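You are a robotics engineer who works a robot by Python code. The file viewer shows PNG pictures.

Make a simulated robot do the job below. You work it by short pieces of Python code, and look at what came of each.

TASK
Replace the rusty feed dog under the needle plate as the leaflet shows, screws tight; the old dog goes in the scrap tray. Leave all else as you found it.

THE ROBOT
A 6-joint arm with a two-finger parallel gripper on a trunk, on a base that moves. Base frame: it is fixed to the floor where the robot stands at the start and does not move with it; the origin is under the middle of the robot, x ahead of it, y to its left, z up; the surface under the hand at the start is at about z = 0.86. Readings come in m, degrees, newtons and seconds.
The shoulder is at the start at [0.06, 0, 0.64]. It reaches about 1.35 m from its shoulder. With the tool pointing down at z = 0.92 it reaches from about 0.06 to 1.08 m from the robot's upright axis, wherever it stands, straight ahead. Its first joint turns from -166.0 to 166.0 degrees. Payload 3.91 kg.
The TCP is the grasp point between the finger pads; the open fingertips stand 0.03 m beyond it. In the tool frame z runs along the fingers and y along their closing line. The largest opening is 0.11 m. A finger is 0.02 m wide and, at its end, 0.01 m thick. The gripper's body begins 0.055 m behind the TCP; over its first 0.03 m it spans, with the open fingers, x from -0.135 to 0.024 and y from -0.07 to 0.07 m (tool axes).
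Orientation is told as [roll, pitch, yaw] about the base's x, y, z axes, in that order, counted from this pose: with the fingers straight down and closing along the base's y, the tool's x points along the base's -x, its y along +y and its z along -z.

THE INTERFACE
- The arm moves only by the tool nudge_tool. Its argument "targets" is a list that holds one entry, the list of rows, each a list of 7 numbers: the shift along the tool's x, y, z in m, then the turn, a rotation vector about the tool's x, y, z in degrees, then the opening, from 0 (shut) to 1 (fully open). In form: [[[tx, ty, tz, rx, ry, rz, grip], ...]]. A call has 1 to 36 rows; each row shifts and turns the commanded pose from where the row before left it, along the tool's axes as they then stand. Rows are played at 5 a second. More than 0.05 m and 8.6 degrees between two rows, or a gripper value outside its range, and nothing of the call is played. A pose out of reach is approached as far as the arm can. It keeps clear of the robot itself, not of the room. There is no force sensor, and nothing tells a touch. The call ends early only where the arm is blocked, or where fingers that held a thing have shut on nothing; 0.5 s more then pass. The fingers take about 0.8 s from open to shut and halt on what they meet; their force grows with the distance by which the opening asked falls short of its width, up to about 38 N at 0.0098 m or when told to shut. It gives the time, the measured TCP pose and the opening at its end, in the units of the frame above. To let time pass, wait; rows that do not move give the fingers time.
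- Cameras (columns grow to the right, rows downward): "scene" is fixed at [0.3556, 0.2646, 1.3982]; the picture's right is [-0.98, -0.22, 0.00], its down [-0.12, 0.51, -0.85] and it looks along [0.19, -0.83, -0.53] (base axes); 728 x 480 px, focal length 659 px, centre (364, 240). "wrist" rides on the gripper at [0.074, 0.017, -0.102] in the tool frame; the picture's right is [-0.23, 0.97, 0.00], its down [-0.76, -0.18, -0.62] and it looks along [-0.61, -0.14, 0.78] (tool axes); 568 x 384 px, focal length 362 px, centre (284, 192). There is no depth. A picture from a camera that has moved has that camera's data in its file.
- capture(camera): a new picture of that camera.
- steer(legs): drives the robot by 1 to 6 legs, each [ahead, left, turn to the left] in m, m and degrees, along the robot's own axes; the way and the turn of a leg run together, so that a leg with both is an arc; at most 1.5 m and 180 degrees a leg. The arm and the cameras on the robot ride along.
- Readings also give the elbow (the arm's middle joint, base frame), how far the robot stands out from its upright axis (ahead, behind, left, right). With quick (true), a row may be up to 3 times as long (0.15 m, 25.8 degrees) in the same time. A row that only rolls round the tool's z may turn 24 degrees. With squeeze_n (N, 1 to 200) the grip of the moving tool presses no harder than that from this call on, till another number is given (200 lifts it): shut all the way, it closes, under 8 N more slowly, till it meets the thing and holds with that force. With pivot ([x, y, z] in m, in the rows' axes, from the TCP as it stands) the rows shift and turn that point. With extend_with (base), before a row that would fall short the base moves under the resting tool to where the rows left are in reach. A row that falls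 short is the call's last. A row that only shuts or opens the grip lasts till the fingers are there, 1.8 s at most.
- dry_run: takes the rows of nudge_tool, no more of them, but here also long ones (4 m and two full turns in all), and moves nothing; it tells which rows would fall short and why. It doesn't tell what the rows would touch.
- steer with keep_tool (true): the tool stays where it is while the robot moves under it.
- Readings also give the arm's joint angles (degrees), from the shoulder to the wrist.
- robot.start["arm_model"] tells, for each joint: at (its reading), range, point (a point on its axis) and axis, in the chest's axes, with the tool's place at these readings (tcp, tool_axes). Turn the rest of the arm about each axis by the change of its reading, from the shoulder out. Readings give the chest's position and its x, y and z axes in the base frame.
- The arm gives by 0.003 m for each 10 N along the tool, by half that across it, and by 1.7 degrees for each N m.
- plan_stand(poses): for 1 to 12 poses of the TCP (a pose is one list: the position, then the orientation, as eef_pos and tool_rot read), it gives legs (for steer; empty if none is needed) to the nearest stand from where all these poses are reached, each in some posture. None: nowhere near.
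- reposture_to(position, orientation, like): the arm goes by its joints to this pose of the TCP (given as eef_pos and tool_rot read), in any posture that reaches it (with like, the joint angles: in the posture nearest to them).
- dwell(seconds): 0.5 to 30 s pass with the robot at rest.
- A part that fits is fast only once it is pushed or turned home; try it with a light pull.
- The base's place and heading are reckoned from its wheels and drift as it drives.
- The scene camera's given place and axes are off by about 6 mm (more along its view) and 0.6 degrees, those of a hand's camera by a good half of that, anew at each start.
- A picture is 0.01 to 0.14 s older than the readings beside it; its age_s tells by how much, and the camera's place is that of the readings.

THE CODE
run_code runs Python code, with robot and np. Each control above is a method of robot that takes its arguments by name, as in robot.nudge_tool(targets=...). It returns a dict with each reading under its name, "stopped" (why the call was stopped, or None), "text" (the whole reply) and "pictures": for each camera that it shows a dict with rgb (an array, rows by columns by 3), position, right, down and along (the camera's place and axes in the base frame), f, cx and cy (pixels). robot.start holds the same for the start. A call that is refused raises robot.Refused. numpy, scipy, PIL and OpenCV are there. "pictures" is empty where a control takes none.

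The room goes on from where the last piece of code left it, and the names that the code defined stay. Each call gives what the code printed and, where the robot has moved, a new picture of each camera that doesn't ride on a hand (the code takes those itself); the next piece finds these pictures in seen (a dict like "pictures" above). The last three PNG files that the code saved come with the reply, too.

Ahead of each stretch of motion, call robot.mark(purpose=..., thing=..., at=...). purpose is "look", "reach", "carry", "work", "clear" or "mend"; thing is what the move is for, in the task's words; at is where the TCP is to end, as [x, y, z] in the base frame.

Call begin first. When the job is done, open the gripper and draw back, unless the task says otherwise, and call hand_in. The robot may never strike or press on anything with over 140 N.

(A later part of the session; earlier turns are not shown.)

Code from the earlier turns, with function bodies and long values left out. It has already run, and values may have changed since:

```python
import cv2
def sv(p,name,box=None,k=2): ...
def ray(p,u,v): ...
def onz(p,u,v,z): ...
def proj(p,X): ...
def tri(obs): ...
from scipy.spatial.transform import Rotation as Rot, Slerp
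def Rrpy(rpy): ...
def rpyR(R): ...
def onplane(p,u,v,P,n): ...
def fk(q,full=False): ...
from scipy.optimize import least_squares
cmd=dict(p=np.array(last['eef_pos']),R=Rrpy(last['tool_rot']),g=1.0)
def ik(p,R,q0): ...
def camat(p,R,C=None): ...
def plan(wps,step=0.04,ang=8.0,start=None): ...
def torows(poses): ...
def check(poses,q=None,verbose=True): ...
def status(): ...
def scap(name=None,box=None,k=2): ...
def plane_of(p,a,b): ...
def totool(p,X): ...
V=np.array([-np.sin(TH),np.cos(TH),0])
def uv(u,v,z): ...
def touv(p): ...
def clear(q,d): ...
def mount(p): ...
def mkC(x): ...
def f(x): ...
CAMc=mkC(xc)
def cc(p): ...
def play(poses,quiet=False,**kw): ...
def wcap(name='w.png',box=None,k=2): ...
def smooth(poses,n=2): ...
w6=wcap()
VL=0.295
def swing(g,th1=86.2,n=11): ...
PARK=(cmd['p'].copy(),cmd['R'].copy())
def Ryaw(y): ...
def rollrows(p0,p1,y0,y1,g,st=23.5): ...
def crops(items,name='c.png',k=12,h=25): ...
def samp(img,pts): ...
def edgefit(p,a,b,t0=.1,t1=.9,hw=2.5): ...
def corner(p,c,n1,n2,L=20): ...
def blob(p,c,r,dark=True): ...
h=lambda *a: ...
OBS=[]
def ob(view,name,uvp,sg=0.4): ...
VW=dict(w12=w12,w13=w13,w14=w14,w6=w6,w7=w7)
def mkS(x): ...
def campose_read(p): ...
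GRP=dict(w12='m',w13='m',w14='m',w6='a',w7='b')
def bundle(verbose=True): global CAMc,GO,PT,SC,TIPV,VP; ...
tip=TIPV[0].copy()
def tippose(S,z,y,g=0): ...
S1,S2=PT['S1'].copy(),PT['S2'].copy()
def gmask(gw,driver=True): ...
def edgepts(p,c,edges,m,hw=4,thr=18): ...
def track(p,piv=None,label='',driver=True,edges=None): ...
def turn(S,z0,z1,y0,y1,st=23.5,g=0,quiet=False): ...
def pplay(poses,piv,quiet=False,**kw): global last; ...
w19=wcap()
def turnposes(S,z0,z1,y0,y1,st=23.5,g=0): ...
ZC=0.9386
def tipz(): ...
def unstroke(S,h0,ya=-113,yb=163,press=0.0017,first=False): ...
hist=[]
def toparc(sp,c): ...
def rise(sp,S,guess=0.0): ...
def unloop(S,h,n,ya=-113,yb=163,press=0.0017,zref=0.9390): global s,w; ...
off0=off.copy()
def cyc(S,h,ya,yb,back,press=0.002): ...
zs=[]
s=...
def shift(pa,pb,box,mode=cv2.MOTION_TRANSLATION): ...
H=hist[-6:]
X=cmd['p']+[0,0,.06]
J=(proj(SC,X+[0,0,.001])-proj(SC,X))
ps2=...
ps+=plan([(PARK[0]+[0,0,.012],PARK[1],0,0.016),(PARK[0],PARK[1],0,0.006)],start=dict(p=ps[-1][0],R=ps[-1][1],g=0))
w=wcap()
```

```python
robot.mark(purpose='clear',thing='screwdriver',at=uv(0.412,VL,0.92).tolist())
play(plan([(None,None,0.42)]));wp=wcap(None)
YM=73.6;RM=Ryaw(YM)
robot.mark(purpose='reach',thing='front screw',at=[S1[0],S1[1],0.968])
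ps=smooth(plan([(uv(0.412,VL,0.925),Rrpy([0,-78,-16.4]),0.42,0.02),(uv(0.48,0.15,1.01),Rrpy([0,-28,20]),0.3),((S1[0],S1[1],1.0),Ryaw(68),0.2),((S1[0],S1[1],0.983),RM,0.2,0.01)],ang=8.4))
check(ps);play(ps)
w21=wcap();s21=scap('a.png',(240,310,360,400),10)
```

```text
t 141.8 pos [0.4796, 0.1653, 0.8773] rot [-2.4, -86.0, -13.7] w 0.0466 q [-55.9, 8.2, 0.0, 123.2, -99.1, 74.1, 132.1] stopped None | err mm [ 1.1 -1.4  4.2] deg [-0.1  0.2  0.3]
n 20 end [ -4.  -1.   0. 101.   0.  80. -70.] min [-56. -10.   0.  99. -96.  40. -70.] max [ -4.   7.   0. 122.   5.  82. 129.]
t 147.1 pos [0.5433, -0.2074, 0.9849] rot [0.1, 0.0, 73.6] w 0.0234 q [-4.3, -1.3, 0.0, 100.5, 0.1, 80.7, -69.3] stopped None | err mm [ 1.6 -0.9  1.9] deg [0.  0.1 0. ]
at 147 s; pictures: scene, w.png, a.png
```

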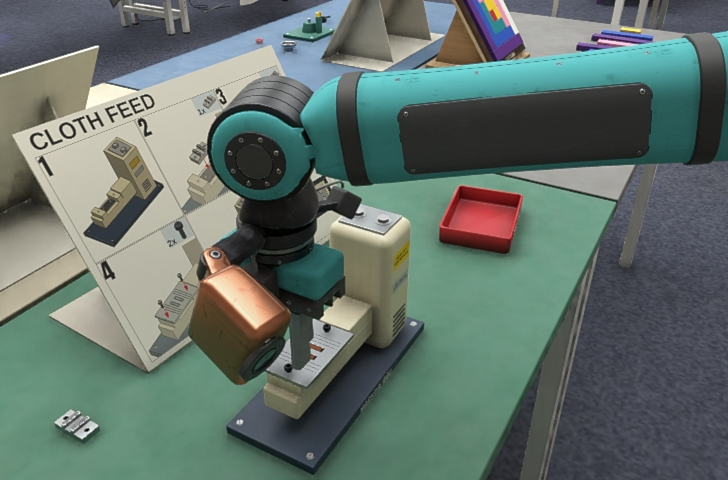

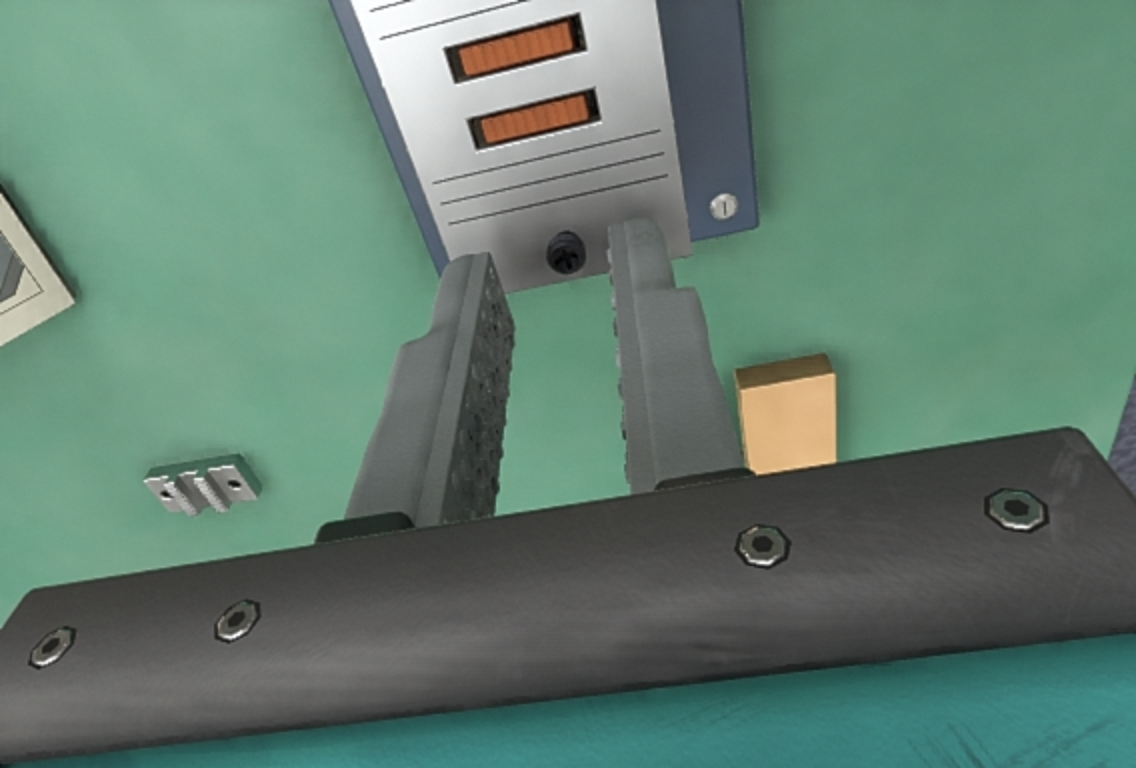

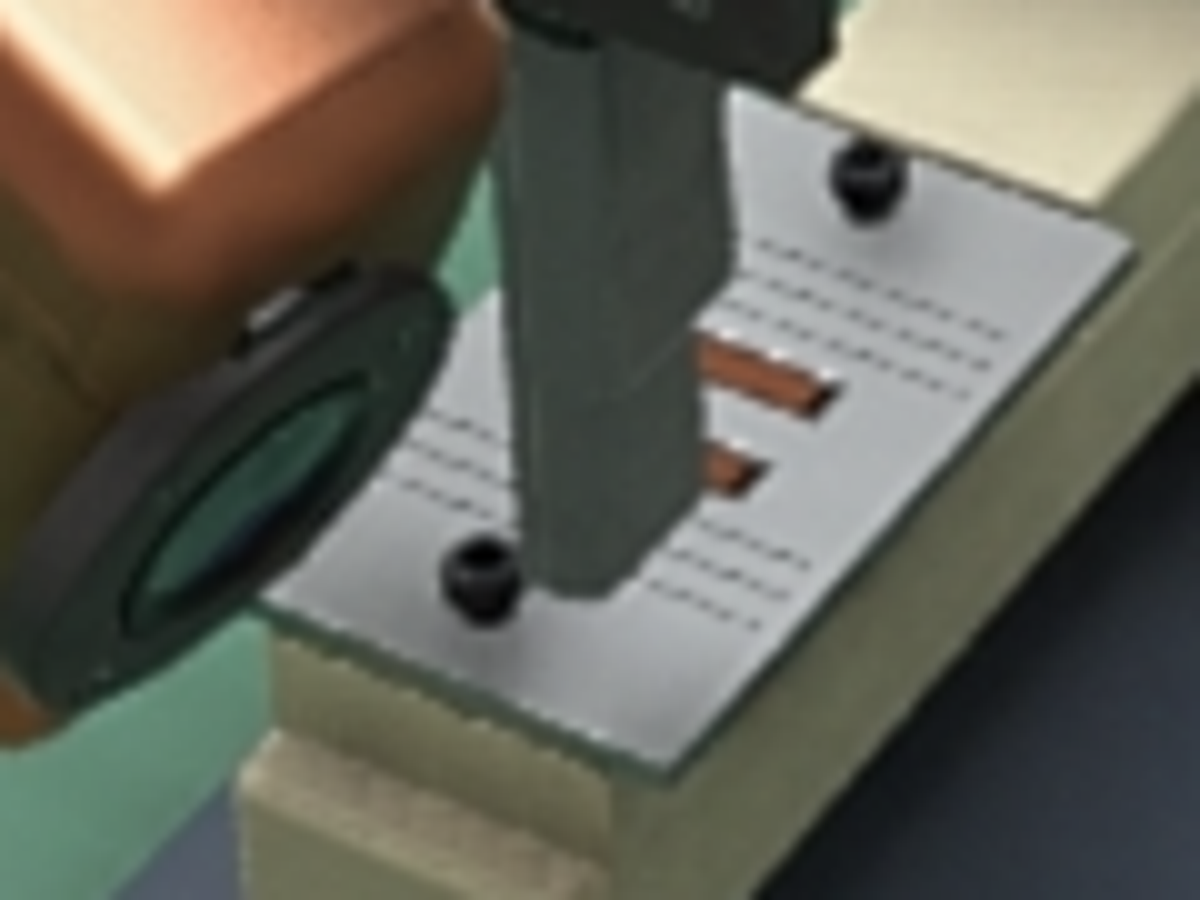

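```python
VW.update(w19=w19,w21=w21);GRP.update(w19='c',w21='d')
FL,NL,FR,NR=h(371,192),h(398,256),h(191,237),h(225,295)
ob('w19','rFL',corner(w19,FL,NL,FR),.5);ob('w19','rNL',NL,.8);ob('w19','rFR',FR,.8);ob('w19','rNR',NR,.8)
ob('w19','h1',blob(w19,h(183,269),6),.3);ob('w19','h2',blob(w19,h(125.5,282.5),6),.3);print(blob.d)
ob('w19','S2',blob(w19,h(771,43),10),.25);ob('w19','bFR',blob(w19,h(523,159),7,False),.6);ob('w19','A',h(803,113),1)
OBS[:]=[o for o in OBS if not(o[0]=='w6' and o[1]=='h1')]
ob('w6','h1',blob(w6,(452.3,118),6),.3);ob('w6','h2',blob(w6,(490,110.3),6),.3)
ob('w21','D',h(691,254),.7);ob('w21','bFR',blob(w21,h(723.5,206),10,False),.6);ob('w21','rFL',h(740,391),.7);ob('w21','rNL',h(835,372),.7)
ob('w21','dh1',blob(w21,h(234,483),5),.4);ob('w21','dh2',h(167.5,495),.7)
def quad(p,c):
    c=[np.array(x)/2 for x in c];ls=[edgefit(p,c[i],c[(i+1)%4],.15,.85,1.25) for i in range(4)]
    o=[np.cross(ls[i-1],ls[i]) for i in range(4)];return [x[:2]/x[2] for x in o]
# slot corners: order (rear,leaflet),(rear,robot),(front,robot),(front,leaflet)
for v,nm,c in [('w21','r',[(443,48),(581,14),(586,48),(454,83)]),('w21','f',[(467,118),(596,87),(600,119),(476,149)]),
  ('w12','r',[(469,151),(440,87),(455,82),(483,145)]),('w12','f',[(501,138),(472,73),(487,68),(515,132)]),
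  ('w14','r',[(686,98),(647,156),(635,148),(674,90)]),('w14','f',[(657,80),(618,139),(606,131),(645,73)]),
  ('w19','r',[(691,20),(701,97),(682,101),(672,24)]),('w19','f',[(651,30),(662,107),(644,111),(631,35)])]:
    for i,q in enumerate(quad(VW[v],c)): ob(v,f'sl{nm}{i}',q,.5)
GOm_old=GO['m'].copy()
bundle()
```

```text
[3.9377 6.2259]
  tip w12 s [-0.15 -0.  ]
  tip w13 s [-0.2  -0.15]
  tip w14 s [0.15 0.04]
  tip w12 w [-0.23 -0.28]
cam [ 3.  -0.6 -4.1] [ 0.   -0.22  0.1 ] scene [-2.8 -6.6  3.6] [-0.1  -0.01 -0.38] fing [-0.1  0.7  0.4]
grp a [-2.8  1.   3.9] [-0.15  0.17  0.01]
grp b [-1.1 -0.3  1.9] [-0.29 -0.04 -0.03]
grp c [-0.4 -0.6  3.9] [-0.12  0.12  0.22]
grp d [ 0.9 -0.9  1.4] [ 0.02  0.01 -0.02]
grp m [-0.1 -0.2  0.5] [-0.04  0.16  0.08]
A [ 0.4913 -0.2775  0.9375] [ 0.5497 -0.1275  0.9375]
B [ 0.545  -0.2934  0.9373] [ 0.6057 -0.1276  0.9373]
C [ 0.5707 -0.2055  0.9368] [ 0.6055 -0.036   0.9368]
D [ 0.5172 -0.1893  0.9374] [ 0.5496 -0.0355  0.9374]
S1 [ 0.5412 -0.2066  0.9392] [ 0.5775 -0.0454  0.9392]
S2 [ 0.5209 -0.2757  0.9391] [ 0.5776 -0.1174  0.9391]
bFL [ 0.5928 -0.1874  0.8717] [ 0.6216 -0.0124  0.8717]
bFR [ 0.5084 -0.1629  0.8711] [ 0.5337 -0.0127  0.8711]
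bRR [ 0.4413 -0.3906  0.8712] [ 0.5336 -0.2501  0.8712]
dh1 [ 0.7466 -0.1451  0.8661] [0.7572 0.0716 0.8661]
dh2 [ 0.7778 -0.1549  0.8663] [0.7899 0.071  0.8663]
h1 [0.5475 0.0277 0.8664] [0.5174 0.1811 0.8664]
h2 [0.5573 0.0613 0.8664] [0.5173 0.2161 0.8664]
rFL [ 0.5317 -0.0898  0.8725] [0.5354 0.064  0.8725]
rFR [0.5595 0.0055 0.8721] [0.5352 0.1633 0.8721]
rNL [ 0.4974 -0.0796  0.8717] [0.4996 0.0641 0.8717]
rNR [0.5257 0.0155 0.8721] [0.5    0.1633 0.8721]
slf0 [ 0.5452 -0.2415  0.9378] [ 0.5912 -0.0778  0.9378]
slf1 [ 0.5193 -0.2339  0.9378] [ 0.5642 -0.0778  0.9378]
slf2 [ 0.5213 -0.2273  0.9375] [ 0.5642 -0.0709  0.9375]
slf3 [ 0.5471 -0.235   0.9378] [ 0.5911 -0.0709  0.9378]
slr0 [ 0.5412 -0.255   0.9377] [ 0.5912 -0.0918  0.9377]
slr1 [ 0.5153 -0.2473  0.9375] [ 0.5641 -0.0917  0.9375]
slr2 [ 0.5172 -0.2408  0.9374] [ 0.5641 -0.085   0.9374]
slr3 [ 0.5431 -0.2484  0.938 ] [ 0.5912 -0.0849  0.938 ]
tFL [ 0.5277 -0.3566  1.0295] [ 0.6069 -0.1931  1.0295]
tFR [ 0.4724 -0.3401  1.0307] [ 0.5492 -0.1929  1.0307]
tRL [ 0.5156 -0.3992  1.0293] [ 0.6074 -0.2374  1.0293]
tip {0: array([-0.002 ,  0.0017,  0.1619])}
at 147 s; pictures: none, as the robot has not moved
```

```python
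S1,S2=PT['S1'].copy(),PT['S2'].copy()
def vcam(p): return camat(p['ep'],p['eR'],CAMc)
w21['ep'],w21['eR']=VP['w21']
hd=onz(vcam(w21),283.2,127.2,0.9424);print(touv(hd),touv(S1))
EPL=lambda:[(PT[a],PT[b]) for a,b in('BC','CD','DA',('slf2','slf3'),('slf0','slf1'),('slr0','slr1'),('slr2','slr3'))]
track(w21,np.array([0,0,.0304]),driver=False,edges=EPL())
off=np.array([0.0006,-0.0007,0.0012])
tgt=np.array([(hd[0]+S1[0])/2,(hd[1]+S1[1])/2,0.9694])
play(plan([(tgt-off,RM,0.2,0.008)]))
w22=wcap('a.png',(200,80,370,210),7);track(w22,np.array([0,0,.0304]),driver=False,edges=EPL());print(tgt)
```

```text
[ 0.5778 -0.045   0.9424] [ 0.5775 -0.0454  0.9392]
 n 69 dev mm [-0. -0. -0.] deg [-0.  0.  0.] tip [ 0.5415 -0.2068  0.9531]
t 147.8 pos [0.5431, -0.2058, 0.9693] rot [0.1, 0.1, 73.6] w 0.0234 q [-4.5, -1.2, 0.0, 102.0, 0.1, 79.2, -69.1] stopped None | err mm [ 2.3 -0.1  1.1] deg [-0.1  0.1 -0. ]
 n 86 dev mm [1.42 0.19 0.3 ] deg [-0.02 -0.    0.01] tip [ 0.542  -0.2058  0.9386]
[ 0.5414 -0.2064  0.9694]
at 148 s; pictures: scene, a.png
```

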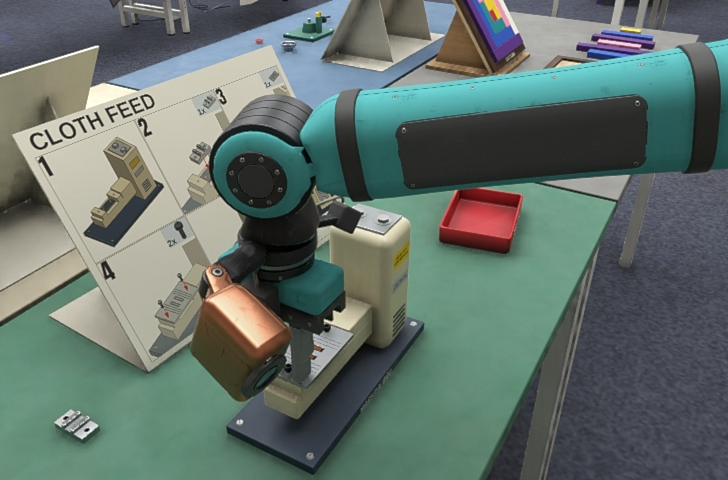

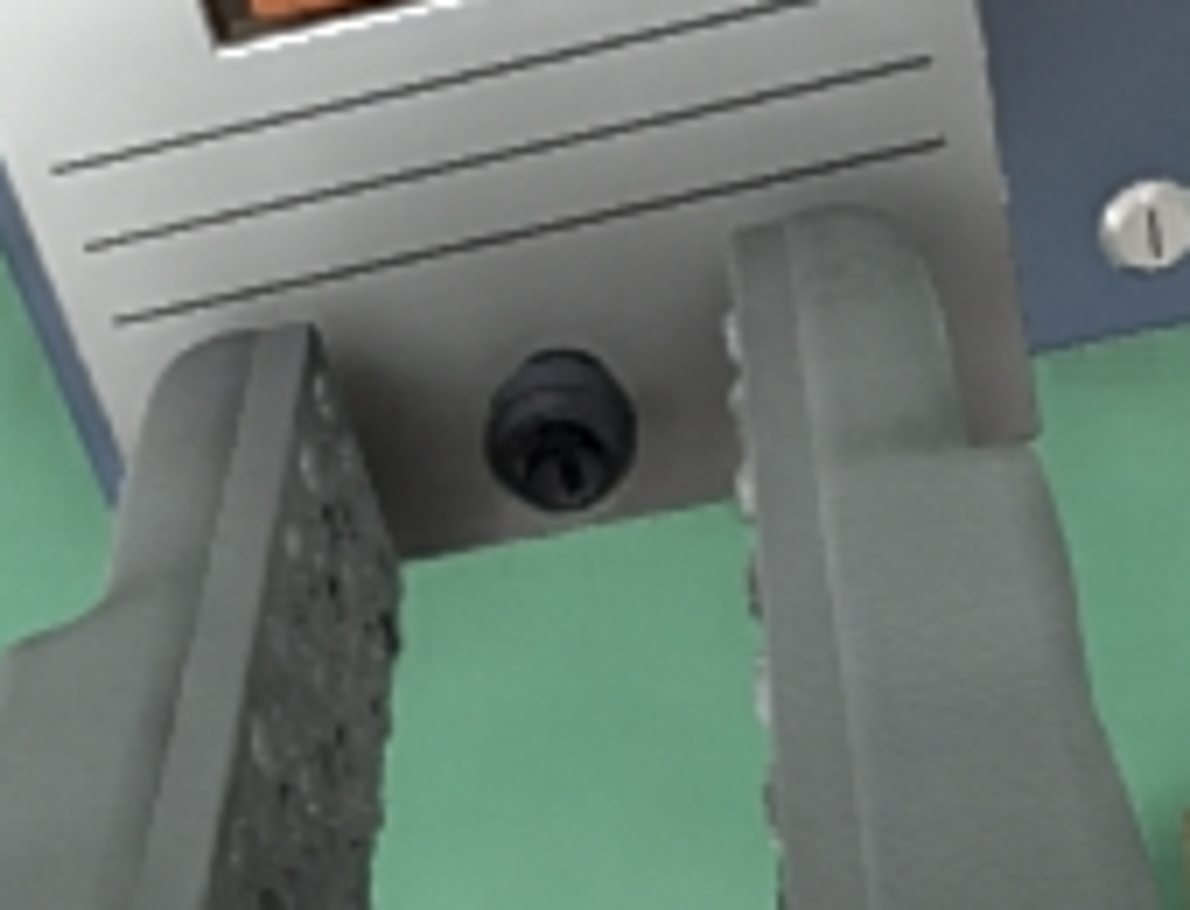

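```python
FT=np.array([0,0,.0304])
play(plan([(None,None,0.0)]),squeeze_n=15)
w23=wcap('a.png',(200,80,370,210),7);track(w23,FT,driver=False,edges=EPL())
robot.mark(purpose='carry',thing='front screw',at=(PT['h2']+[0,0,.035]).tolist())
play(plan([(cmd['p']+[0,0,.004],RM,0,0.002)]))
w24=wcap('b.png',(200,80,370,210),7);track(w24,FT,driver=False,edges=EPL())
```

```text
t 149.0 pos [0.5401, -0.2055, 0.9696] rot [0.0, -0.1, 73.6] w 0.0079 q [-4.5, -1.3, 0.0, 102.0, 0.1, 79.0, -69.2] stopped None | err mm [-0.7  0.2  1.4] deg [ 0.1 -0.   0. ]
 n 69 dev mm [0. 0. 0.] deg [ 0. -0.  0.] tip [ 0.5406 -0.206   0.9383]
t 149.7 pos [0.5423, -0.2059, 0.9743] rot [-0.1, -0.3, 73.5] w 0.0078 q [-4.4, -1.4, 0.0, 101.7, 0.2, 79.4, -69.3] stopped None | err mm [ 1.5 -0.2  2.1] deg [ 0.3 -0.2 -0.1]
 n 86 dev mm [ 1.08 -0.54  0.55] deg [-0.01 -0.01  0.1 ] tip [ 0.5417 -0.2065  0.9428]
at 150 s; pictures: scene, a.png, b.png
```

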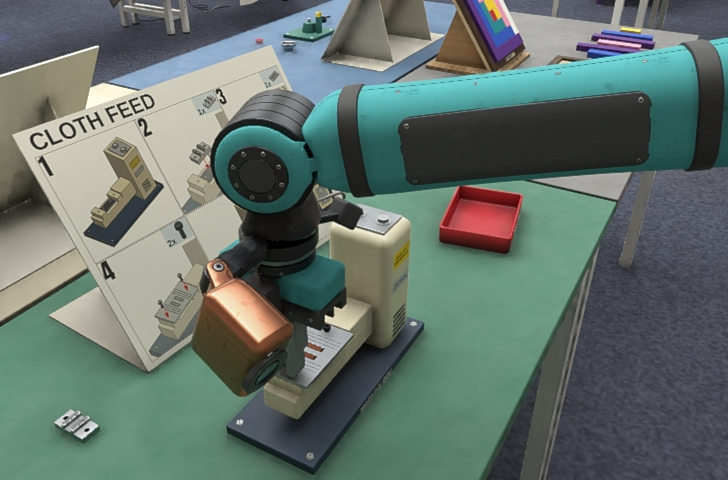

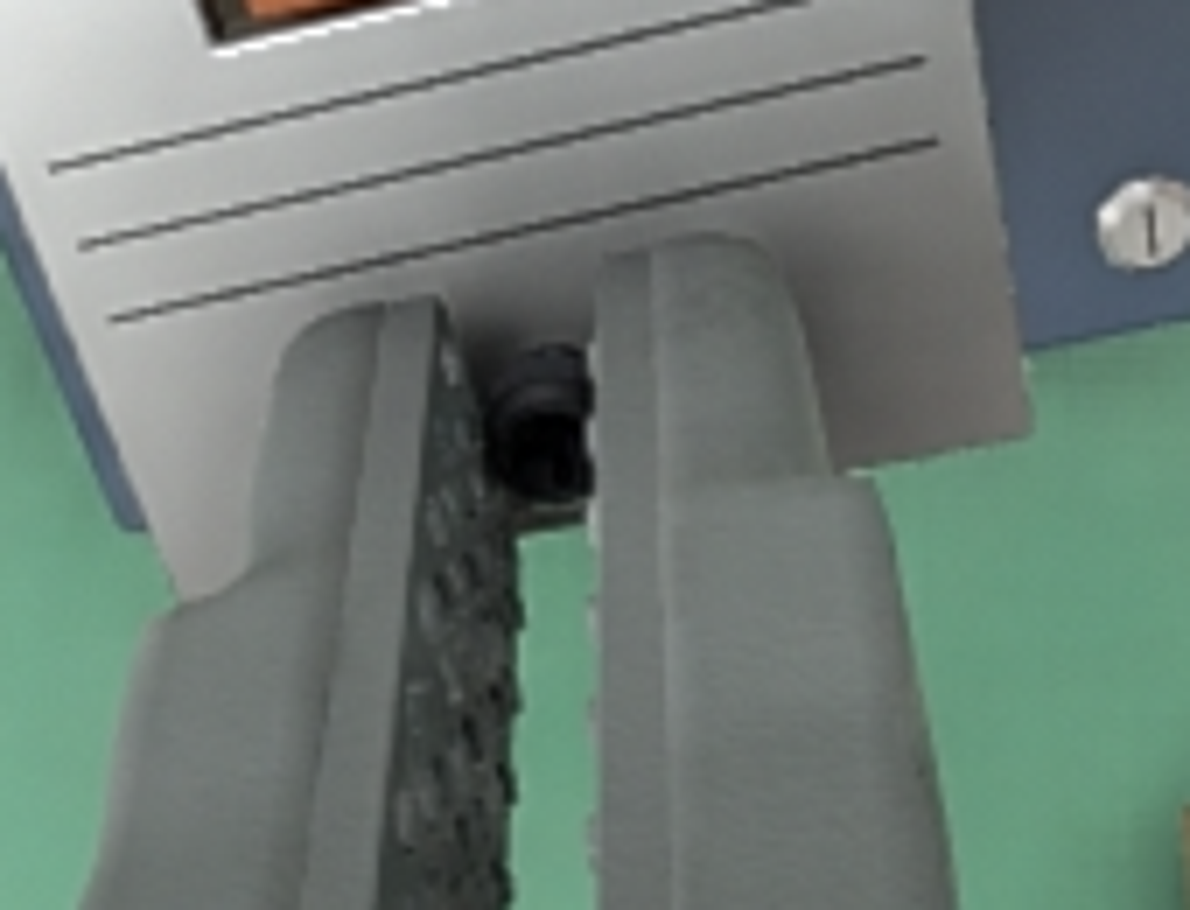

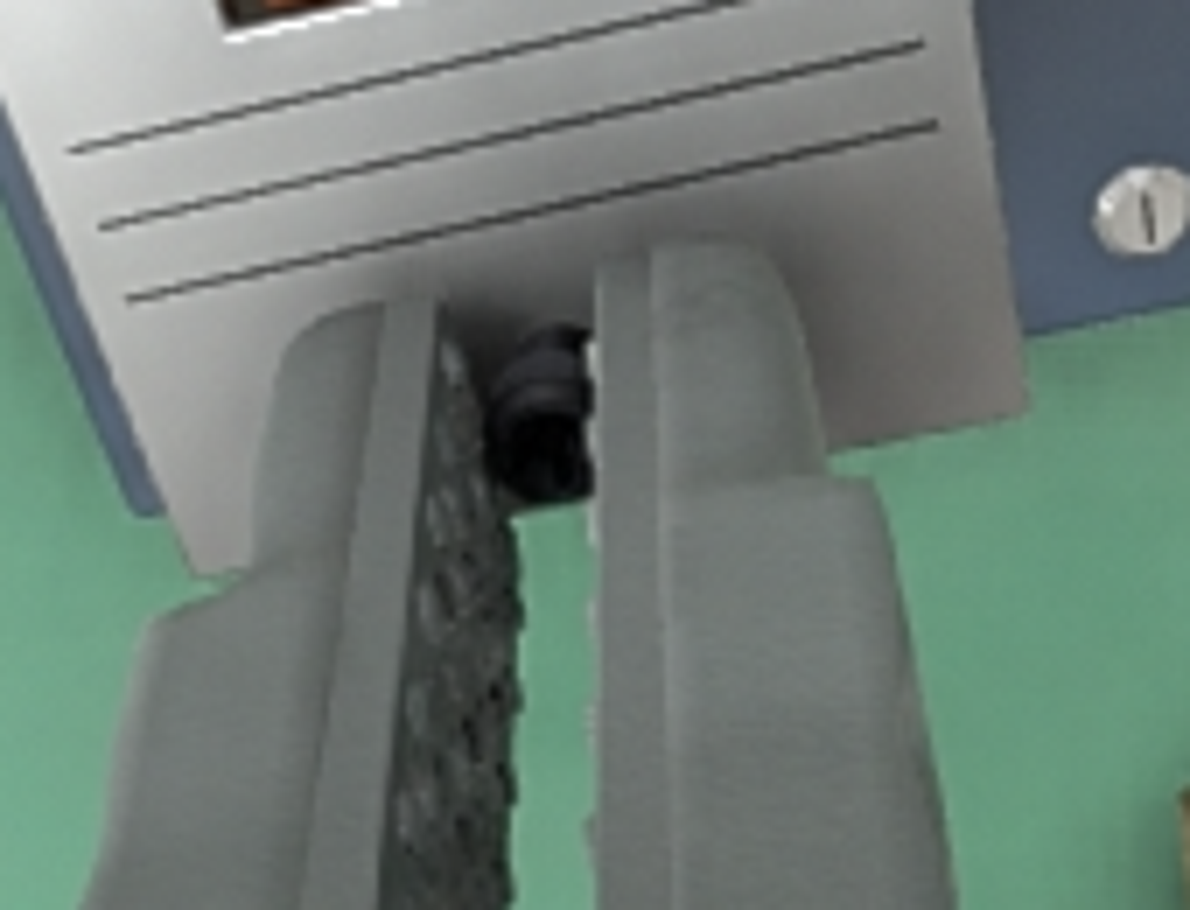

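```python
def track(p,piv=None,label='',driver=False,edges=None,o=None,quiet=False,hws=(5,2.0),sz=.002):
    piv=FT if piv is None else piv;E=edges or EPL();o=off if o is None else o
    m=gmask(p['gw'],driver)
    if 'mask' in p: m=m&p['mask']
    def pose(x): return p['cp']+o+x[:3],Rot.from_rotvec(x[3:]+np.radians([-.03,.08,.06])).as_matrix()@p['cR']
    x=np.zeros(6)
    for hw in hws:
        O=edgepts(p,camat(*pose(x),CAMc),E,m,hw)
        def f(dx):
            y=x+dx;c=camat(*pose(y),CAMc);return np.r_[[(proj(c,X)-u)@n/.5 for X,u,n in O],y[:3]/[.0015,.0015,sz],y[3:]/np.radians([.1,.1,.5])]
        r=least_squares(f,np.zeros(6),x_scale=1e-3,loss='soft_l1');x=x+r.x
    pp,R=pose(x);p['ep'],p['eR']=pp,R;p['off']=pp+R@piv-p['cp']-p['cR']@piv
    if not quiet: print(label,'n',len(O),'rms',round(np.median(abs(r.fun[:-6]))*.5,2),'off mm',np.round(p['off']*1e3,2),'yaw',np.round(np.degrees(x[5]),2),'point uvz',touv(pp+R@piv))
    return x
for p in (w21,w22,w23,w24): track(p)
play(plan([(cmd['p']+[0,0,.018],RM,0,0.005)]))
w25=wcap('a.png',(200,80,370,210),7);track(w25);s25=scap('b.png',(250,320,340,400),12)
```

```text
n 87 rms 0.1 off mm [ 0.89 -0.82  1.09] yaw 0.04 point uvz [ 0.579  -0.0457  0.9537]
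 n 86 rms 0.1 off mm [ 1.23 -0.07  0.68] yaw 0.02 point uvz [ 0.5781 -0.0444  0.9385]
 n 85 rms 0.05 off mm [ 0.87 -0.05  1.24] yaw 0.05 point uvz [ 0.5777 -0.0445  0.939 ]
 n 86 rms 0.06 off mm [ 0.88 -0.8   1.  ] yaw 0.11 point uvz [ 0.578  -0.0452  0.9428]
t 150.9 pos [0.5418, -0.207, 0.9909] rot [-0.1, -0.3, 73.5] w 0.0078 q [-4.4, -1.5, 0.0, 100.0, 0.1, 81.2, -69.3] stopped None | err mm [ 1.  -1.3  0.7] deg [ 0.3 -0.2 -0.1]
 n 83 rms 0.06 off mm [ 1.08 -1.08  0.51] yaw 0.06 point uvz [ 0.5782 -0.0454  0.9603]
at 151 s; pictures: scene, a.png, b.png
```

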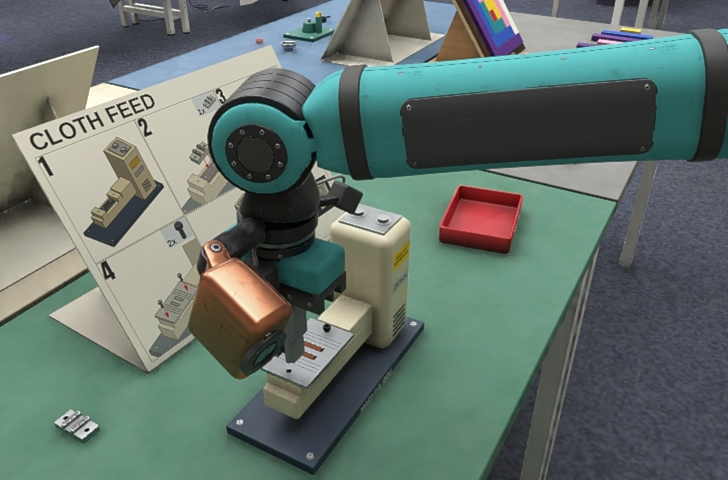

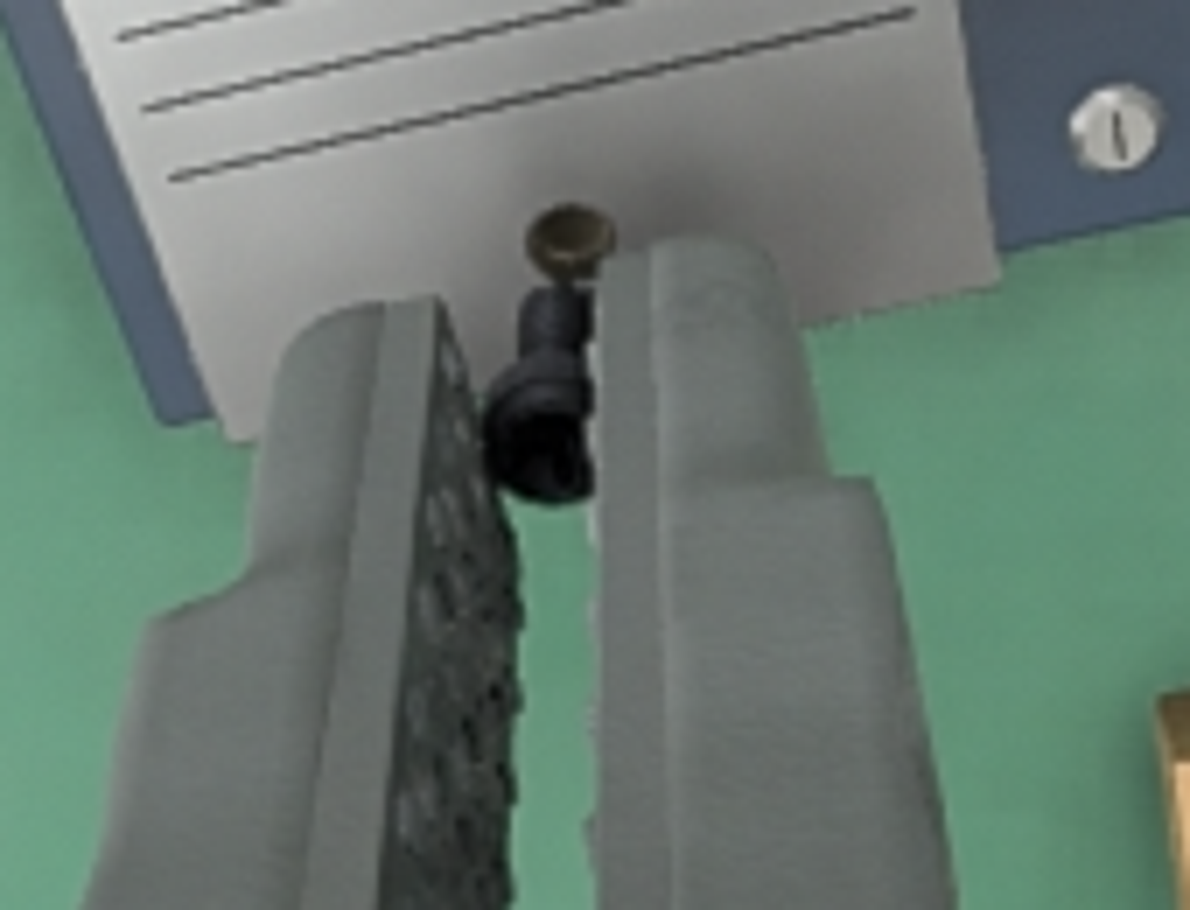

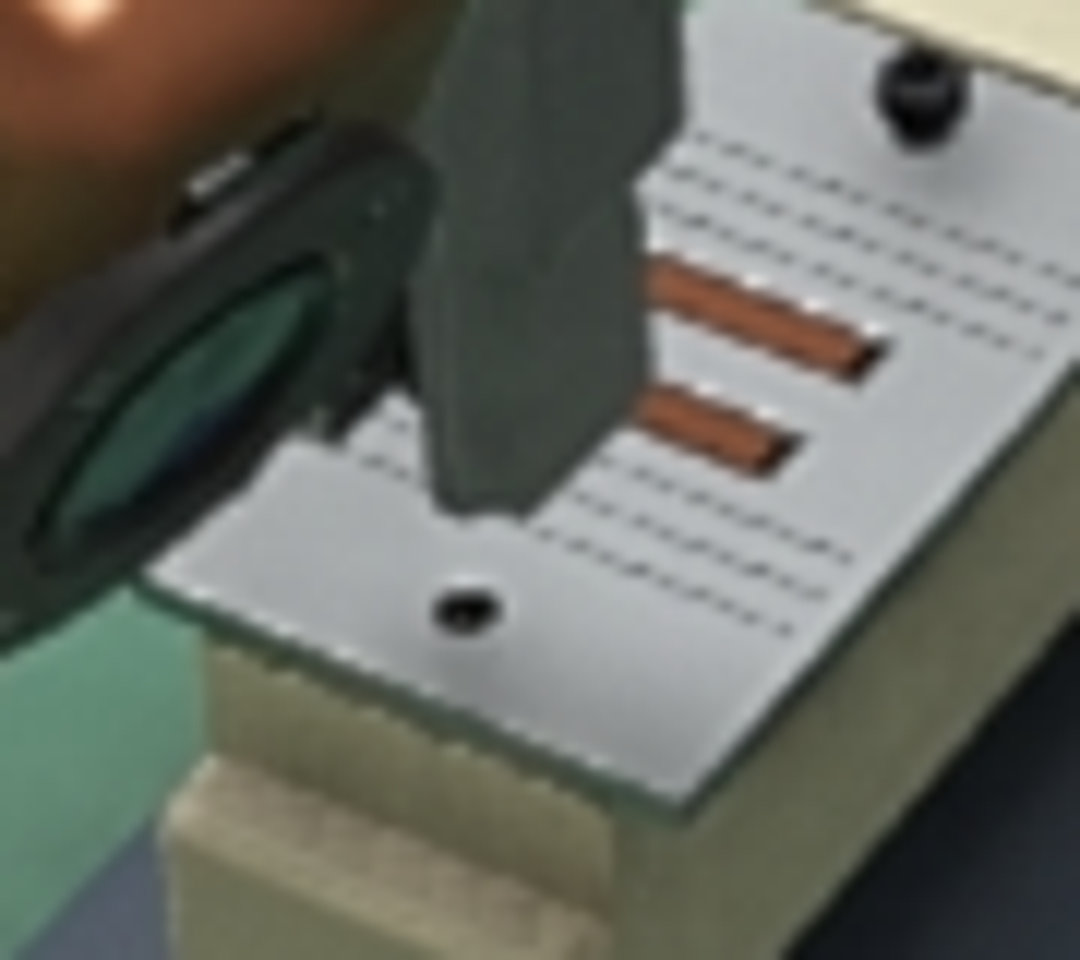

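```python
ct=camat(np.zeros(3),np.eye(3),CAMc)
axs=w23['eR'].T@(S1-w23['ep']);st=onplane(ct,279.2,124,axs,np.array([1.,0,0]));print(axs,st)
print('hole',touv(onz(vcam(w25),200+570/7,80+242/7,0.9374)))
H1,H2=PT['h1'].copy(),PT['h2'].copy()
def place(X,piv,R=None,g=0): R=RM if R is None else R;return (np.array(X)-off-R@piv,R,g)
off=np.array([0.0005,-0.001,0.0015])
ps=smooth(plan([place(uv(0.56,0.03,0.955),st)+(0.035,),place(H2+[0,0,.025]-V*.01,st)+(0.04,),place(H2+[0,0,.006],st)+(0.012,)]))
check(ps);play(ps)
RZ=0.872;LZ=0.8663
ERS=lambda:[(uv(.5,.064,RZ),uv(.5,.1633,RZ)),(uv(.5352,.064,RZ),uv(.5352,.1633,RZ)),(uv(.5,.175,LZ),uv(.5,.2335,LZ)),(uv(.5352,.175,LZ),uv(.5352,.2335,LZ)),(uv(.5,.2335,LZ),uv(.5352,.2335,LZ))]
w26=wcap();sv(w26,'a.png',(200,60,370,190),7);track(w26,st,edges=ERS());print(touv(H2))
```

```text
[0.0009 0.0002 0.0302] [ 0.0009 -0.0002  0.0425]
hole [ 0.5777 -0.0454  0.9374]
n 10 end [-28.   8.   0.  97.   0.  75. -46.] min [-28.  -1.   0.  97.   0.  75. -67.] max [ -7.   8.   0. 100.   0.  82. -46.]
t 154.0 pos [0.5573, 0.0616, 0.9148] rot [-0.1, -0.2, 73.5] w 0.0078 q [-27.7, 8.0, 0.0, 97.0, 0.0, 74.6, -45.9] stopped None | err mm [ 0.5 -1.6  1.4] deg [ 0.2 -0.2 -0.1]
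 n 21 rms 0.07 off mm [ 1.48 -1.28 -2.66] yaw -0.03 point uvz [0.5183 0.2161 0.8682]
[0.5173 0.2161 0.8664]
at 154 s; pictures: scene, w.png, a.png
```

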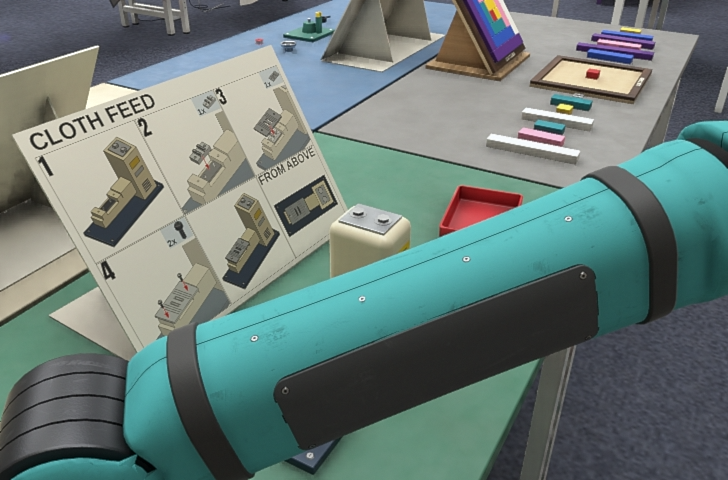

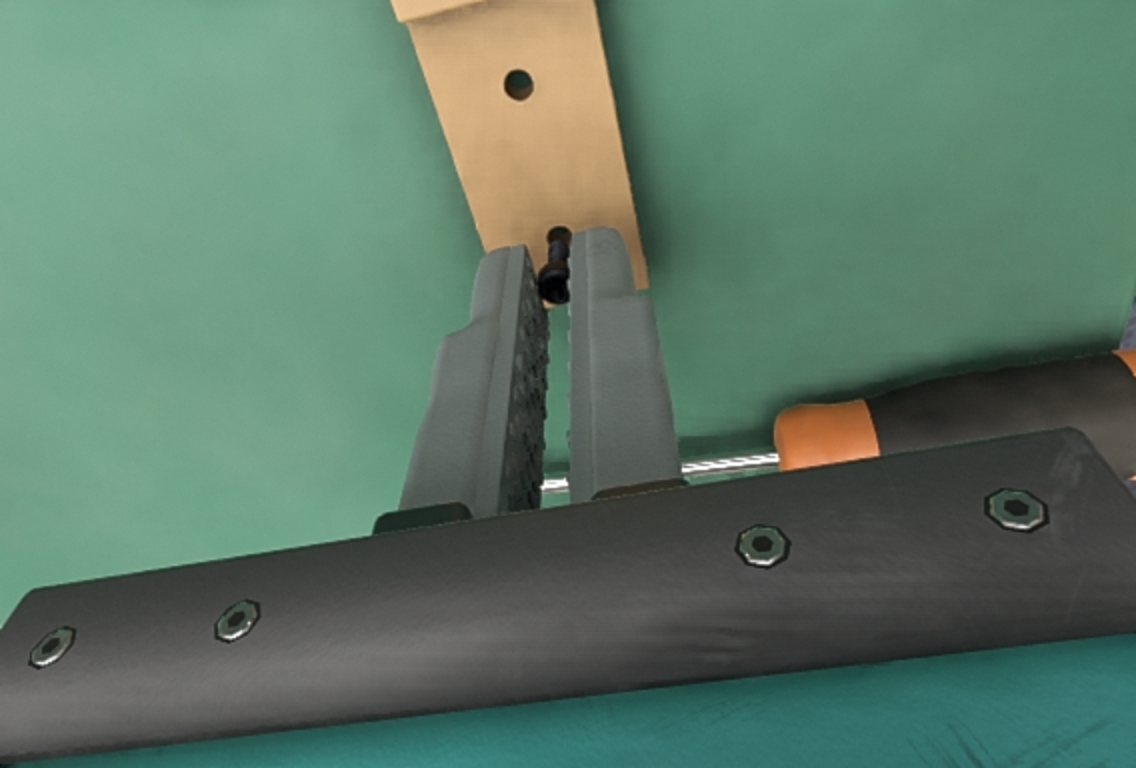

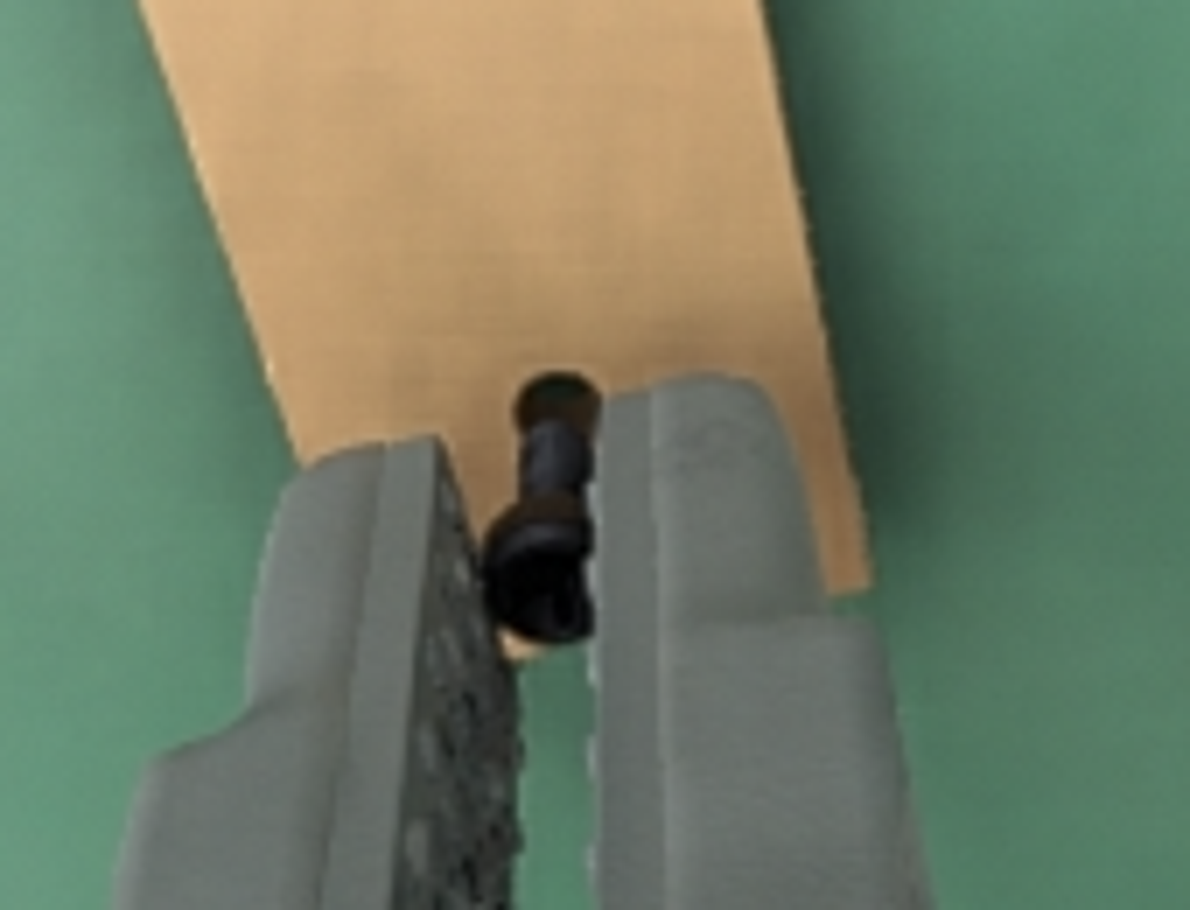

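```python
def pnp(p,pts,piv,o=None,sz=.001,label=''):
    o=off if o is None else o
    def pose(x): return p['cp']+o+x[:3],Rot.from_rotvec(x[3:]+np.radians([-.03,.08,.06])).as_matrix()@p['cR']
    def f(x):
        c=camat(*pose(x),CAMc);return np.concatenate([(proj(c,X)-u)/.3 for X,u in pts]+[x[:3]/[.002,.002,sz],x[3:]/np.radians([.1,.1,.3])])
    r=least_squares(f,np.zeros(6),x_scale=1e-3);pp,R=pose(r.x);p['ep'],p['eR']=pp,R;p['off']=pp+R@piv-p['cp']-p['cR']@piv
    print(label,'res',np.round(r.fun[:-6]*.3,1),'off mm',np.round(p['off']*1e3,2),'point uvz',touv(pp+R@piv))
b1=blob(w26,(259.3,42.3),11);print(b1,blob.d)
pnp(w26,[(H1,b1),(H2,(279.8,118.6))],st)
c=vcam(w26)
for q in [(206,15),(241,122),(300,15),(324.7,143.5)]: print(touv(onz(c,*q,LZ)))
```

```text
[259.2846  42.5139] [14.3577 15.4784]
 res [-0. -0.  0.  0.] off mm [ 0.48 -1.49  1.61] point uvz [0.5174 0.2157 0.8725]
[0.5348 0.1664 0.8663]
[0.5354 0.2137 0.8663]
[0.4992 0.1748 0.8663]
[0.4991 0.2342 0.8663]
at 154 s; pictures: none, as the robot has not moved
```

```python
off=(off+2*w26['off'])/3
play(plan([place([H2[0],H2[1],0.8672],st)+(0.003,)]))
w27=wcap('a.png',(200,60,370,190),7);b1=blob(w27,proj(camat(cmd['p']+off,RM,CAMc),H1),11);pnp(w27,[(H1,b1)],st,sz=.0005)
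e=(w27['ep']+w27['eR']@st-H2)[:2];print(e)
if np.linalg.norm(e)<0.0012:
    off[:2]+=e*.6
    play(plan([place([H2[0],H2[1],0.8604],st)+(0.0025,)]))
    w28=wcap('b.png',(200,60,370,190),7);b1=blob(w28,proj(camat(cmd['p']+off,RM,CAMc),H1),11);pnp(w28,[(H1,b1)],st,sz=.0005)
```

```text
t 154.8 pos [0.5567, 0.0639, 0.9094] rot [-0.1, -0.2, 73.5] w 0.0078 q [-27.8, 8.2, 0.0, 97.4, 0.0, 74.1, -45.8] stopped None | err mm [-0.2  0.4  1.2] deg [ 0.2 -0.2 -0.1]
 res [0. 0.] off mm [ 0.55 -0.41  1.59] point uvz [0.5171 0.217  0.8672]
[0.0001 0.0009]
t 155.7 pos [0.5576, 0.0625, 0.9025] rot [-0.1, -0.2, 73.5] w 0.0078 q [-27.8, 8.3, 0.0, 97.9, 0.0, 73.4, -45.8] stopped None | err mm [ 0.8 -0.5  1.1] deg [ 0.2 -0.2 -0.1]
 res [-0.  0.] off mm [ 0.91 -0.35  1.59] point uvz [0.5175 0.2167 0.8604]
at 156 s; pictures: scene, a.png, b.png
```

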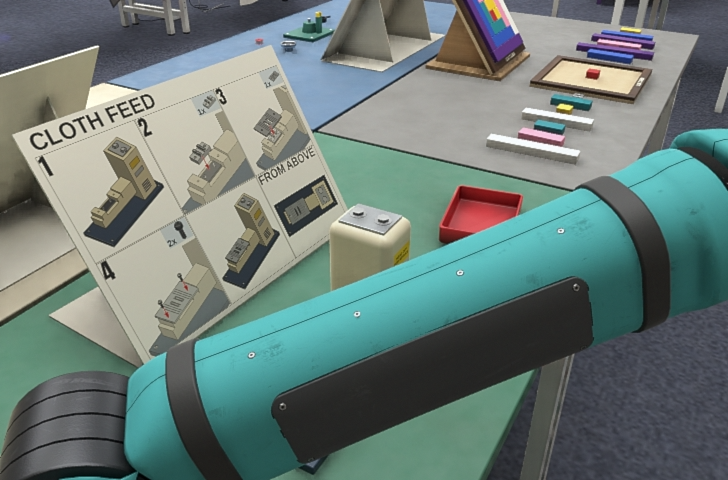

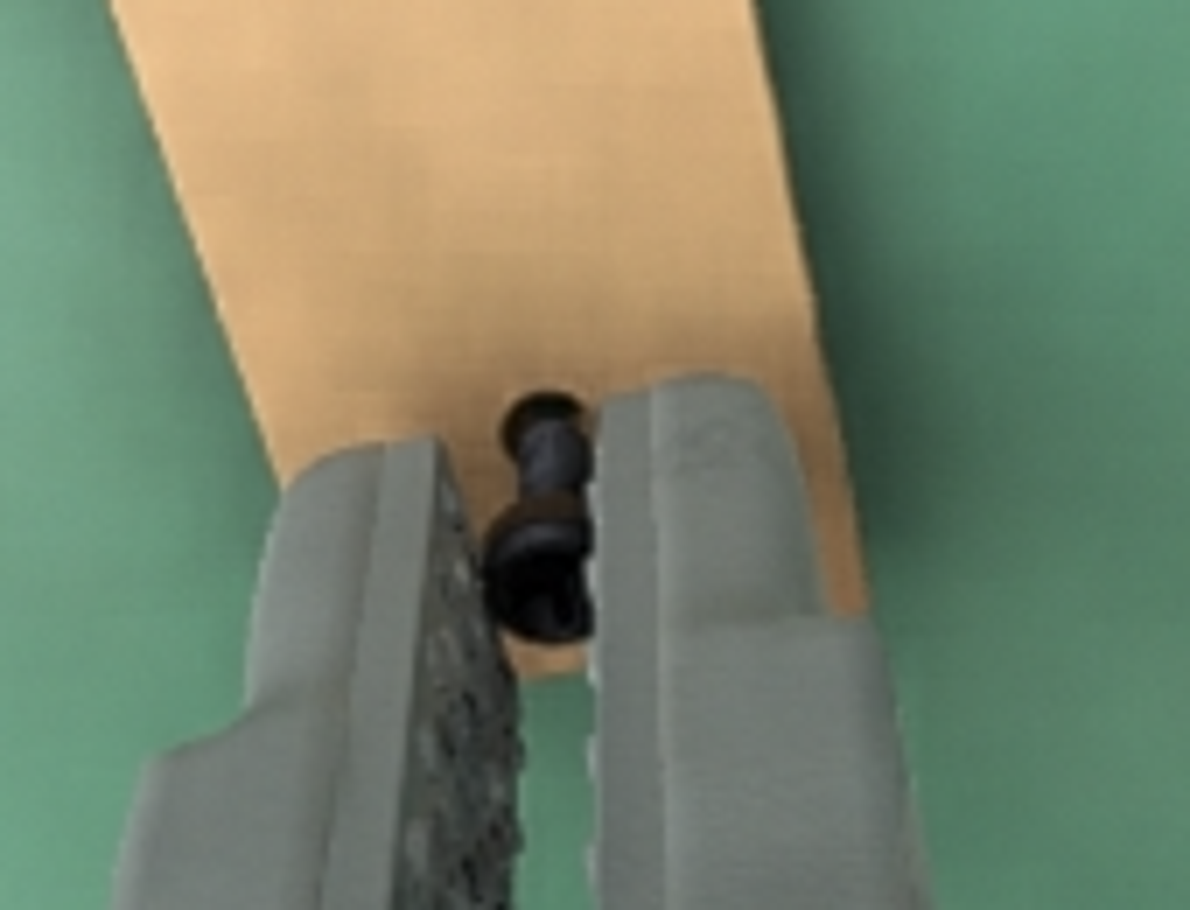

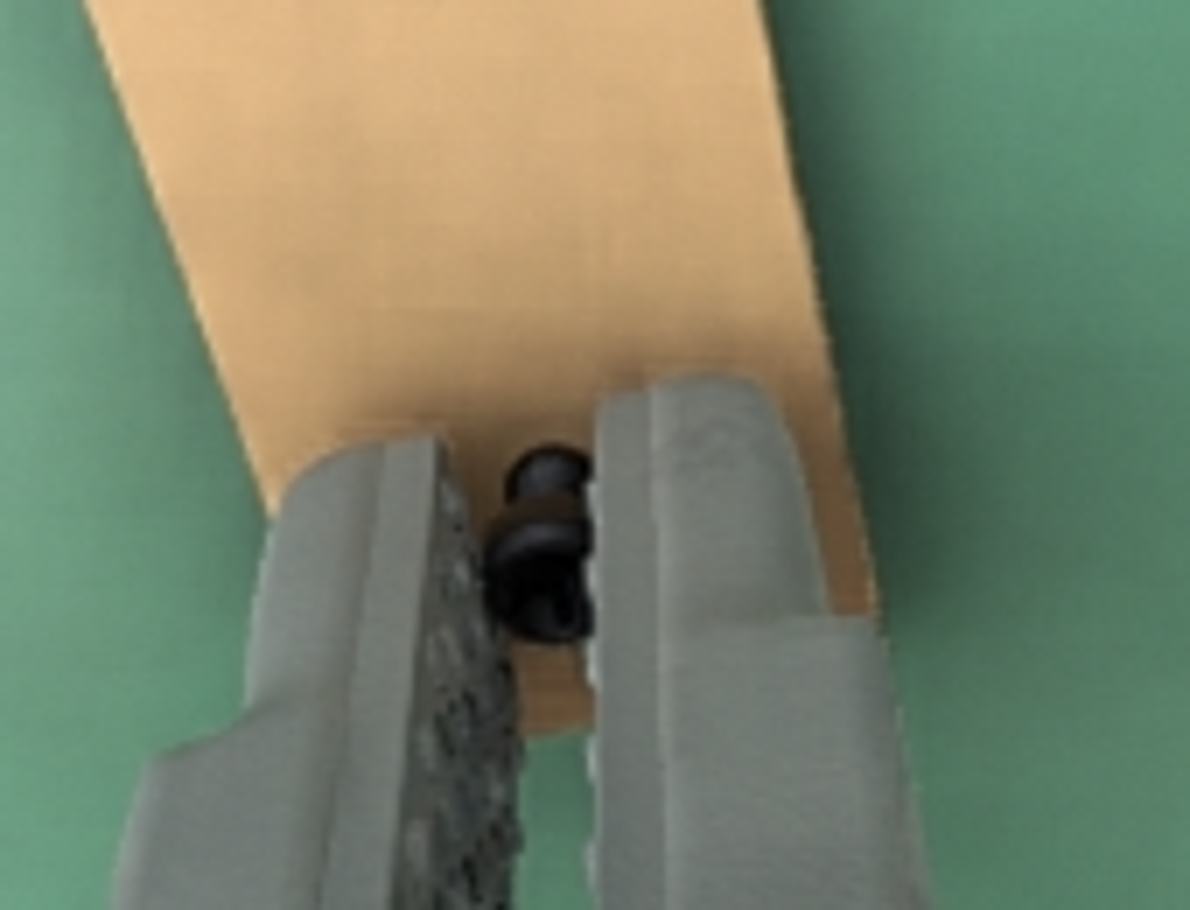

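```python
offR=off.copy();PH2=cmd['p'].copy()
robot.mark(purpose='clear',thing='front screw',at=(cmd['p']+[0,0,.02]).tolist())
play(plan([(None,None,0.19)]));w29=wcap('a.png',(200,60,370,190),7)
off=np.array([0.0017,-0.0012,0.0016])
robot.mark(purpose='reach',thing='rear screw',at=[S2[0],S2[1],0.9694])
ps=smooth(plan([(cmd['p']+[0,0,.02],RM,.19,.01),place(uv(0.55,0.07,0.955),FT,g=.19)+(.045,),place(uv(.5776,-.10,.965),FT,g=.19)+(.045,),place([S2[0],S2[1],0.950],FT,g=.19)+(.012,)]))
check(ps);play(ps)
w30=wcap();track(w30);print(touv(S2));s30=scap('b.png',(280,160,420,300),7)
```

```text
t 156.4 pos [0.5577, 0.0628, 0.9025] rot [0.0, 0.0, 73.6] w 0.021 q [-27.8, 8.4, 0.0, 97.9, 0.0, 73.5, -45.8] stopped None | err mm [ 0.9 -0.2  1.1] deg [0. 0. 0.]
n 12 end [  3.  -3.   0. 104.   0.  80. -76.] min [-27.  -3.   0.  97.   0.  74. -76.] max [  3.   8.   0. 104.   0.  81. -46.]
t 159.9 pos [0.5201, -0.2733, 0.9811] rot [0.0, -0.1, 73.6] w 0.021 q [2.4, -3.5, 0.0, 103.3, 0.1, 80.1, -76.0] stopped None | err mm [0.9 1.2 2.3] deg [ 0.1 -0.   0. ]
 n 38 rms 0.11 off mm [ 1.09 -0.83  2.72] yaw 0.19 point uvz [ 0.5769 -0.1172  0.9511]
[ 0.5776 -0.1174  0.9391]
at 160 s; pictures: scene, a.png, w.png, b.png
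```

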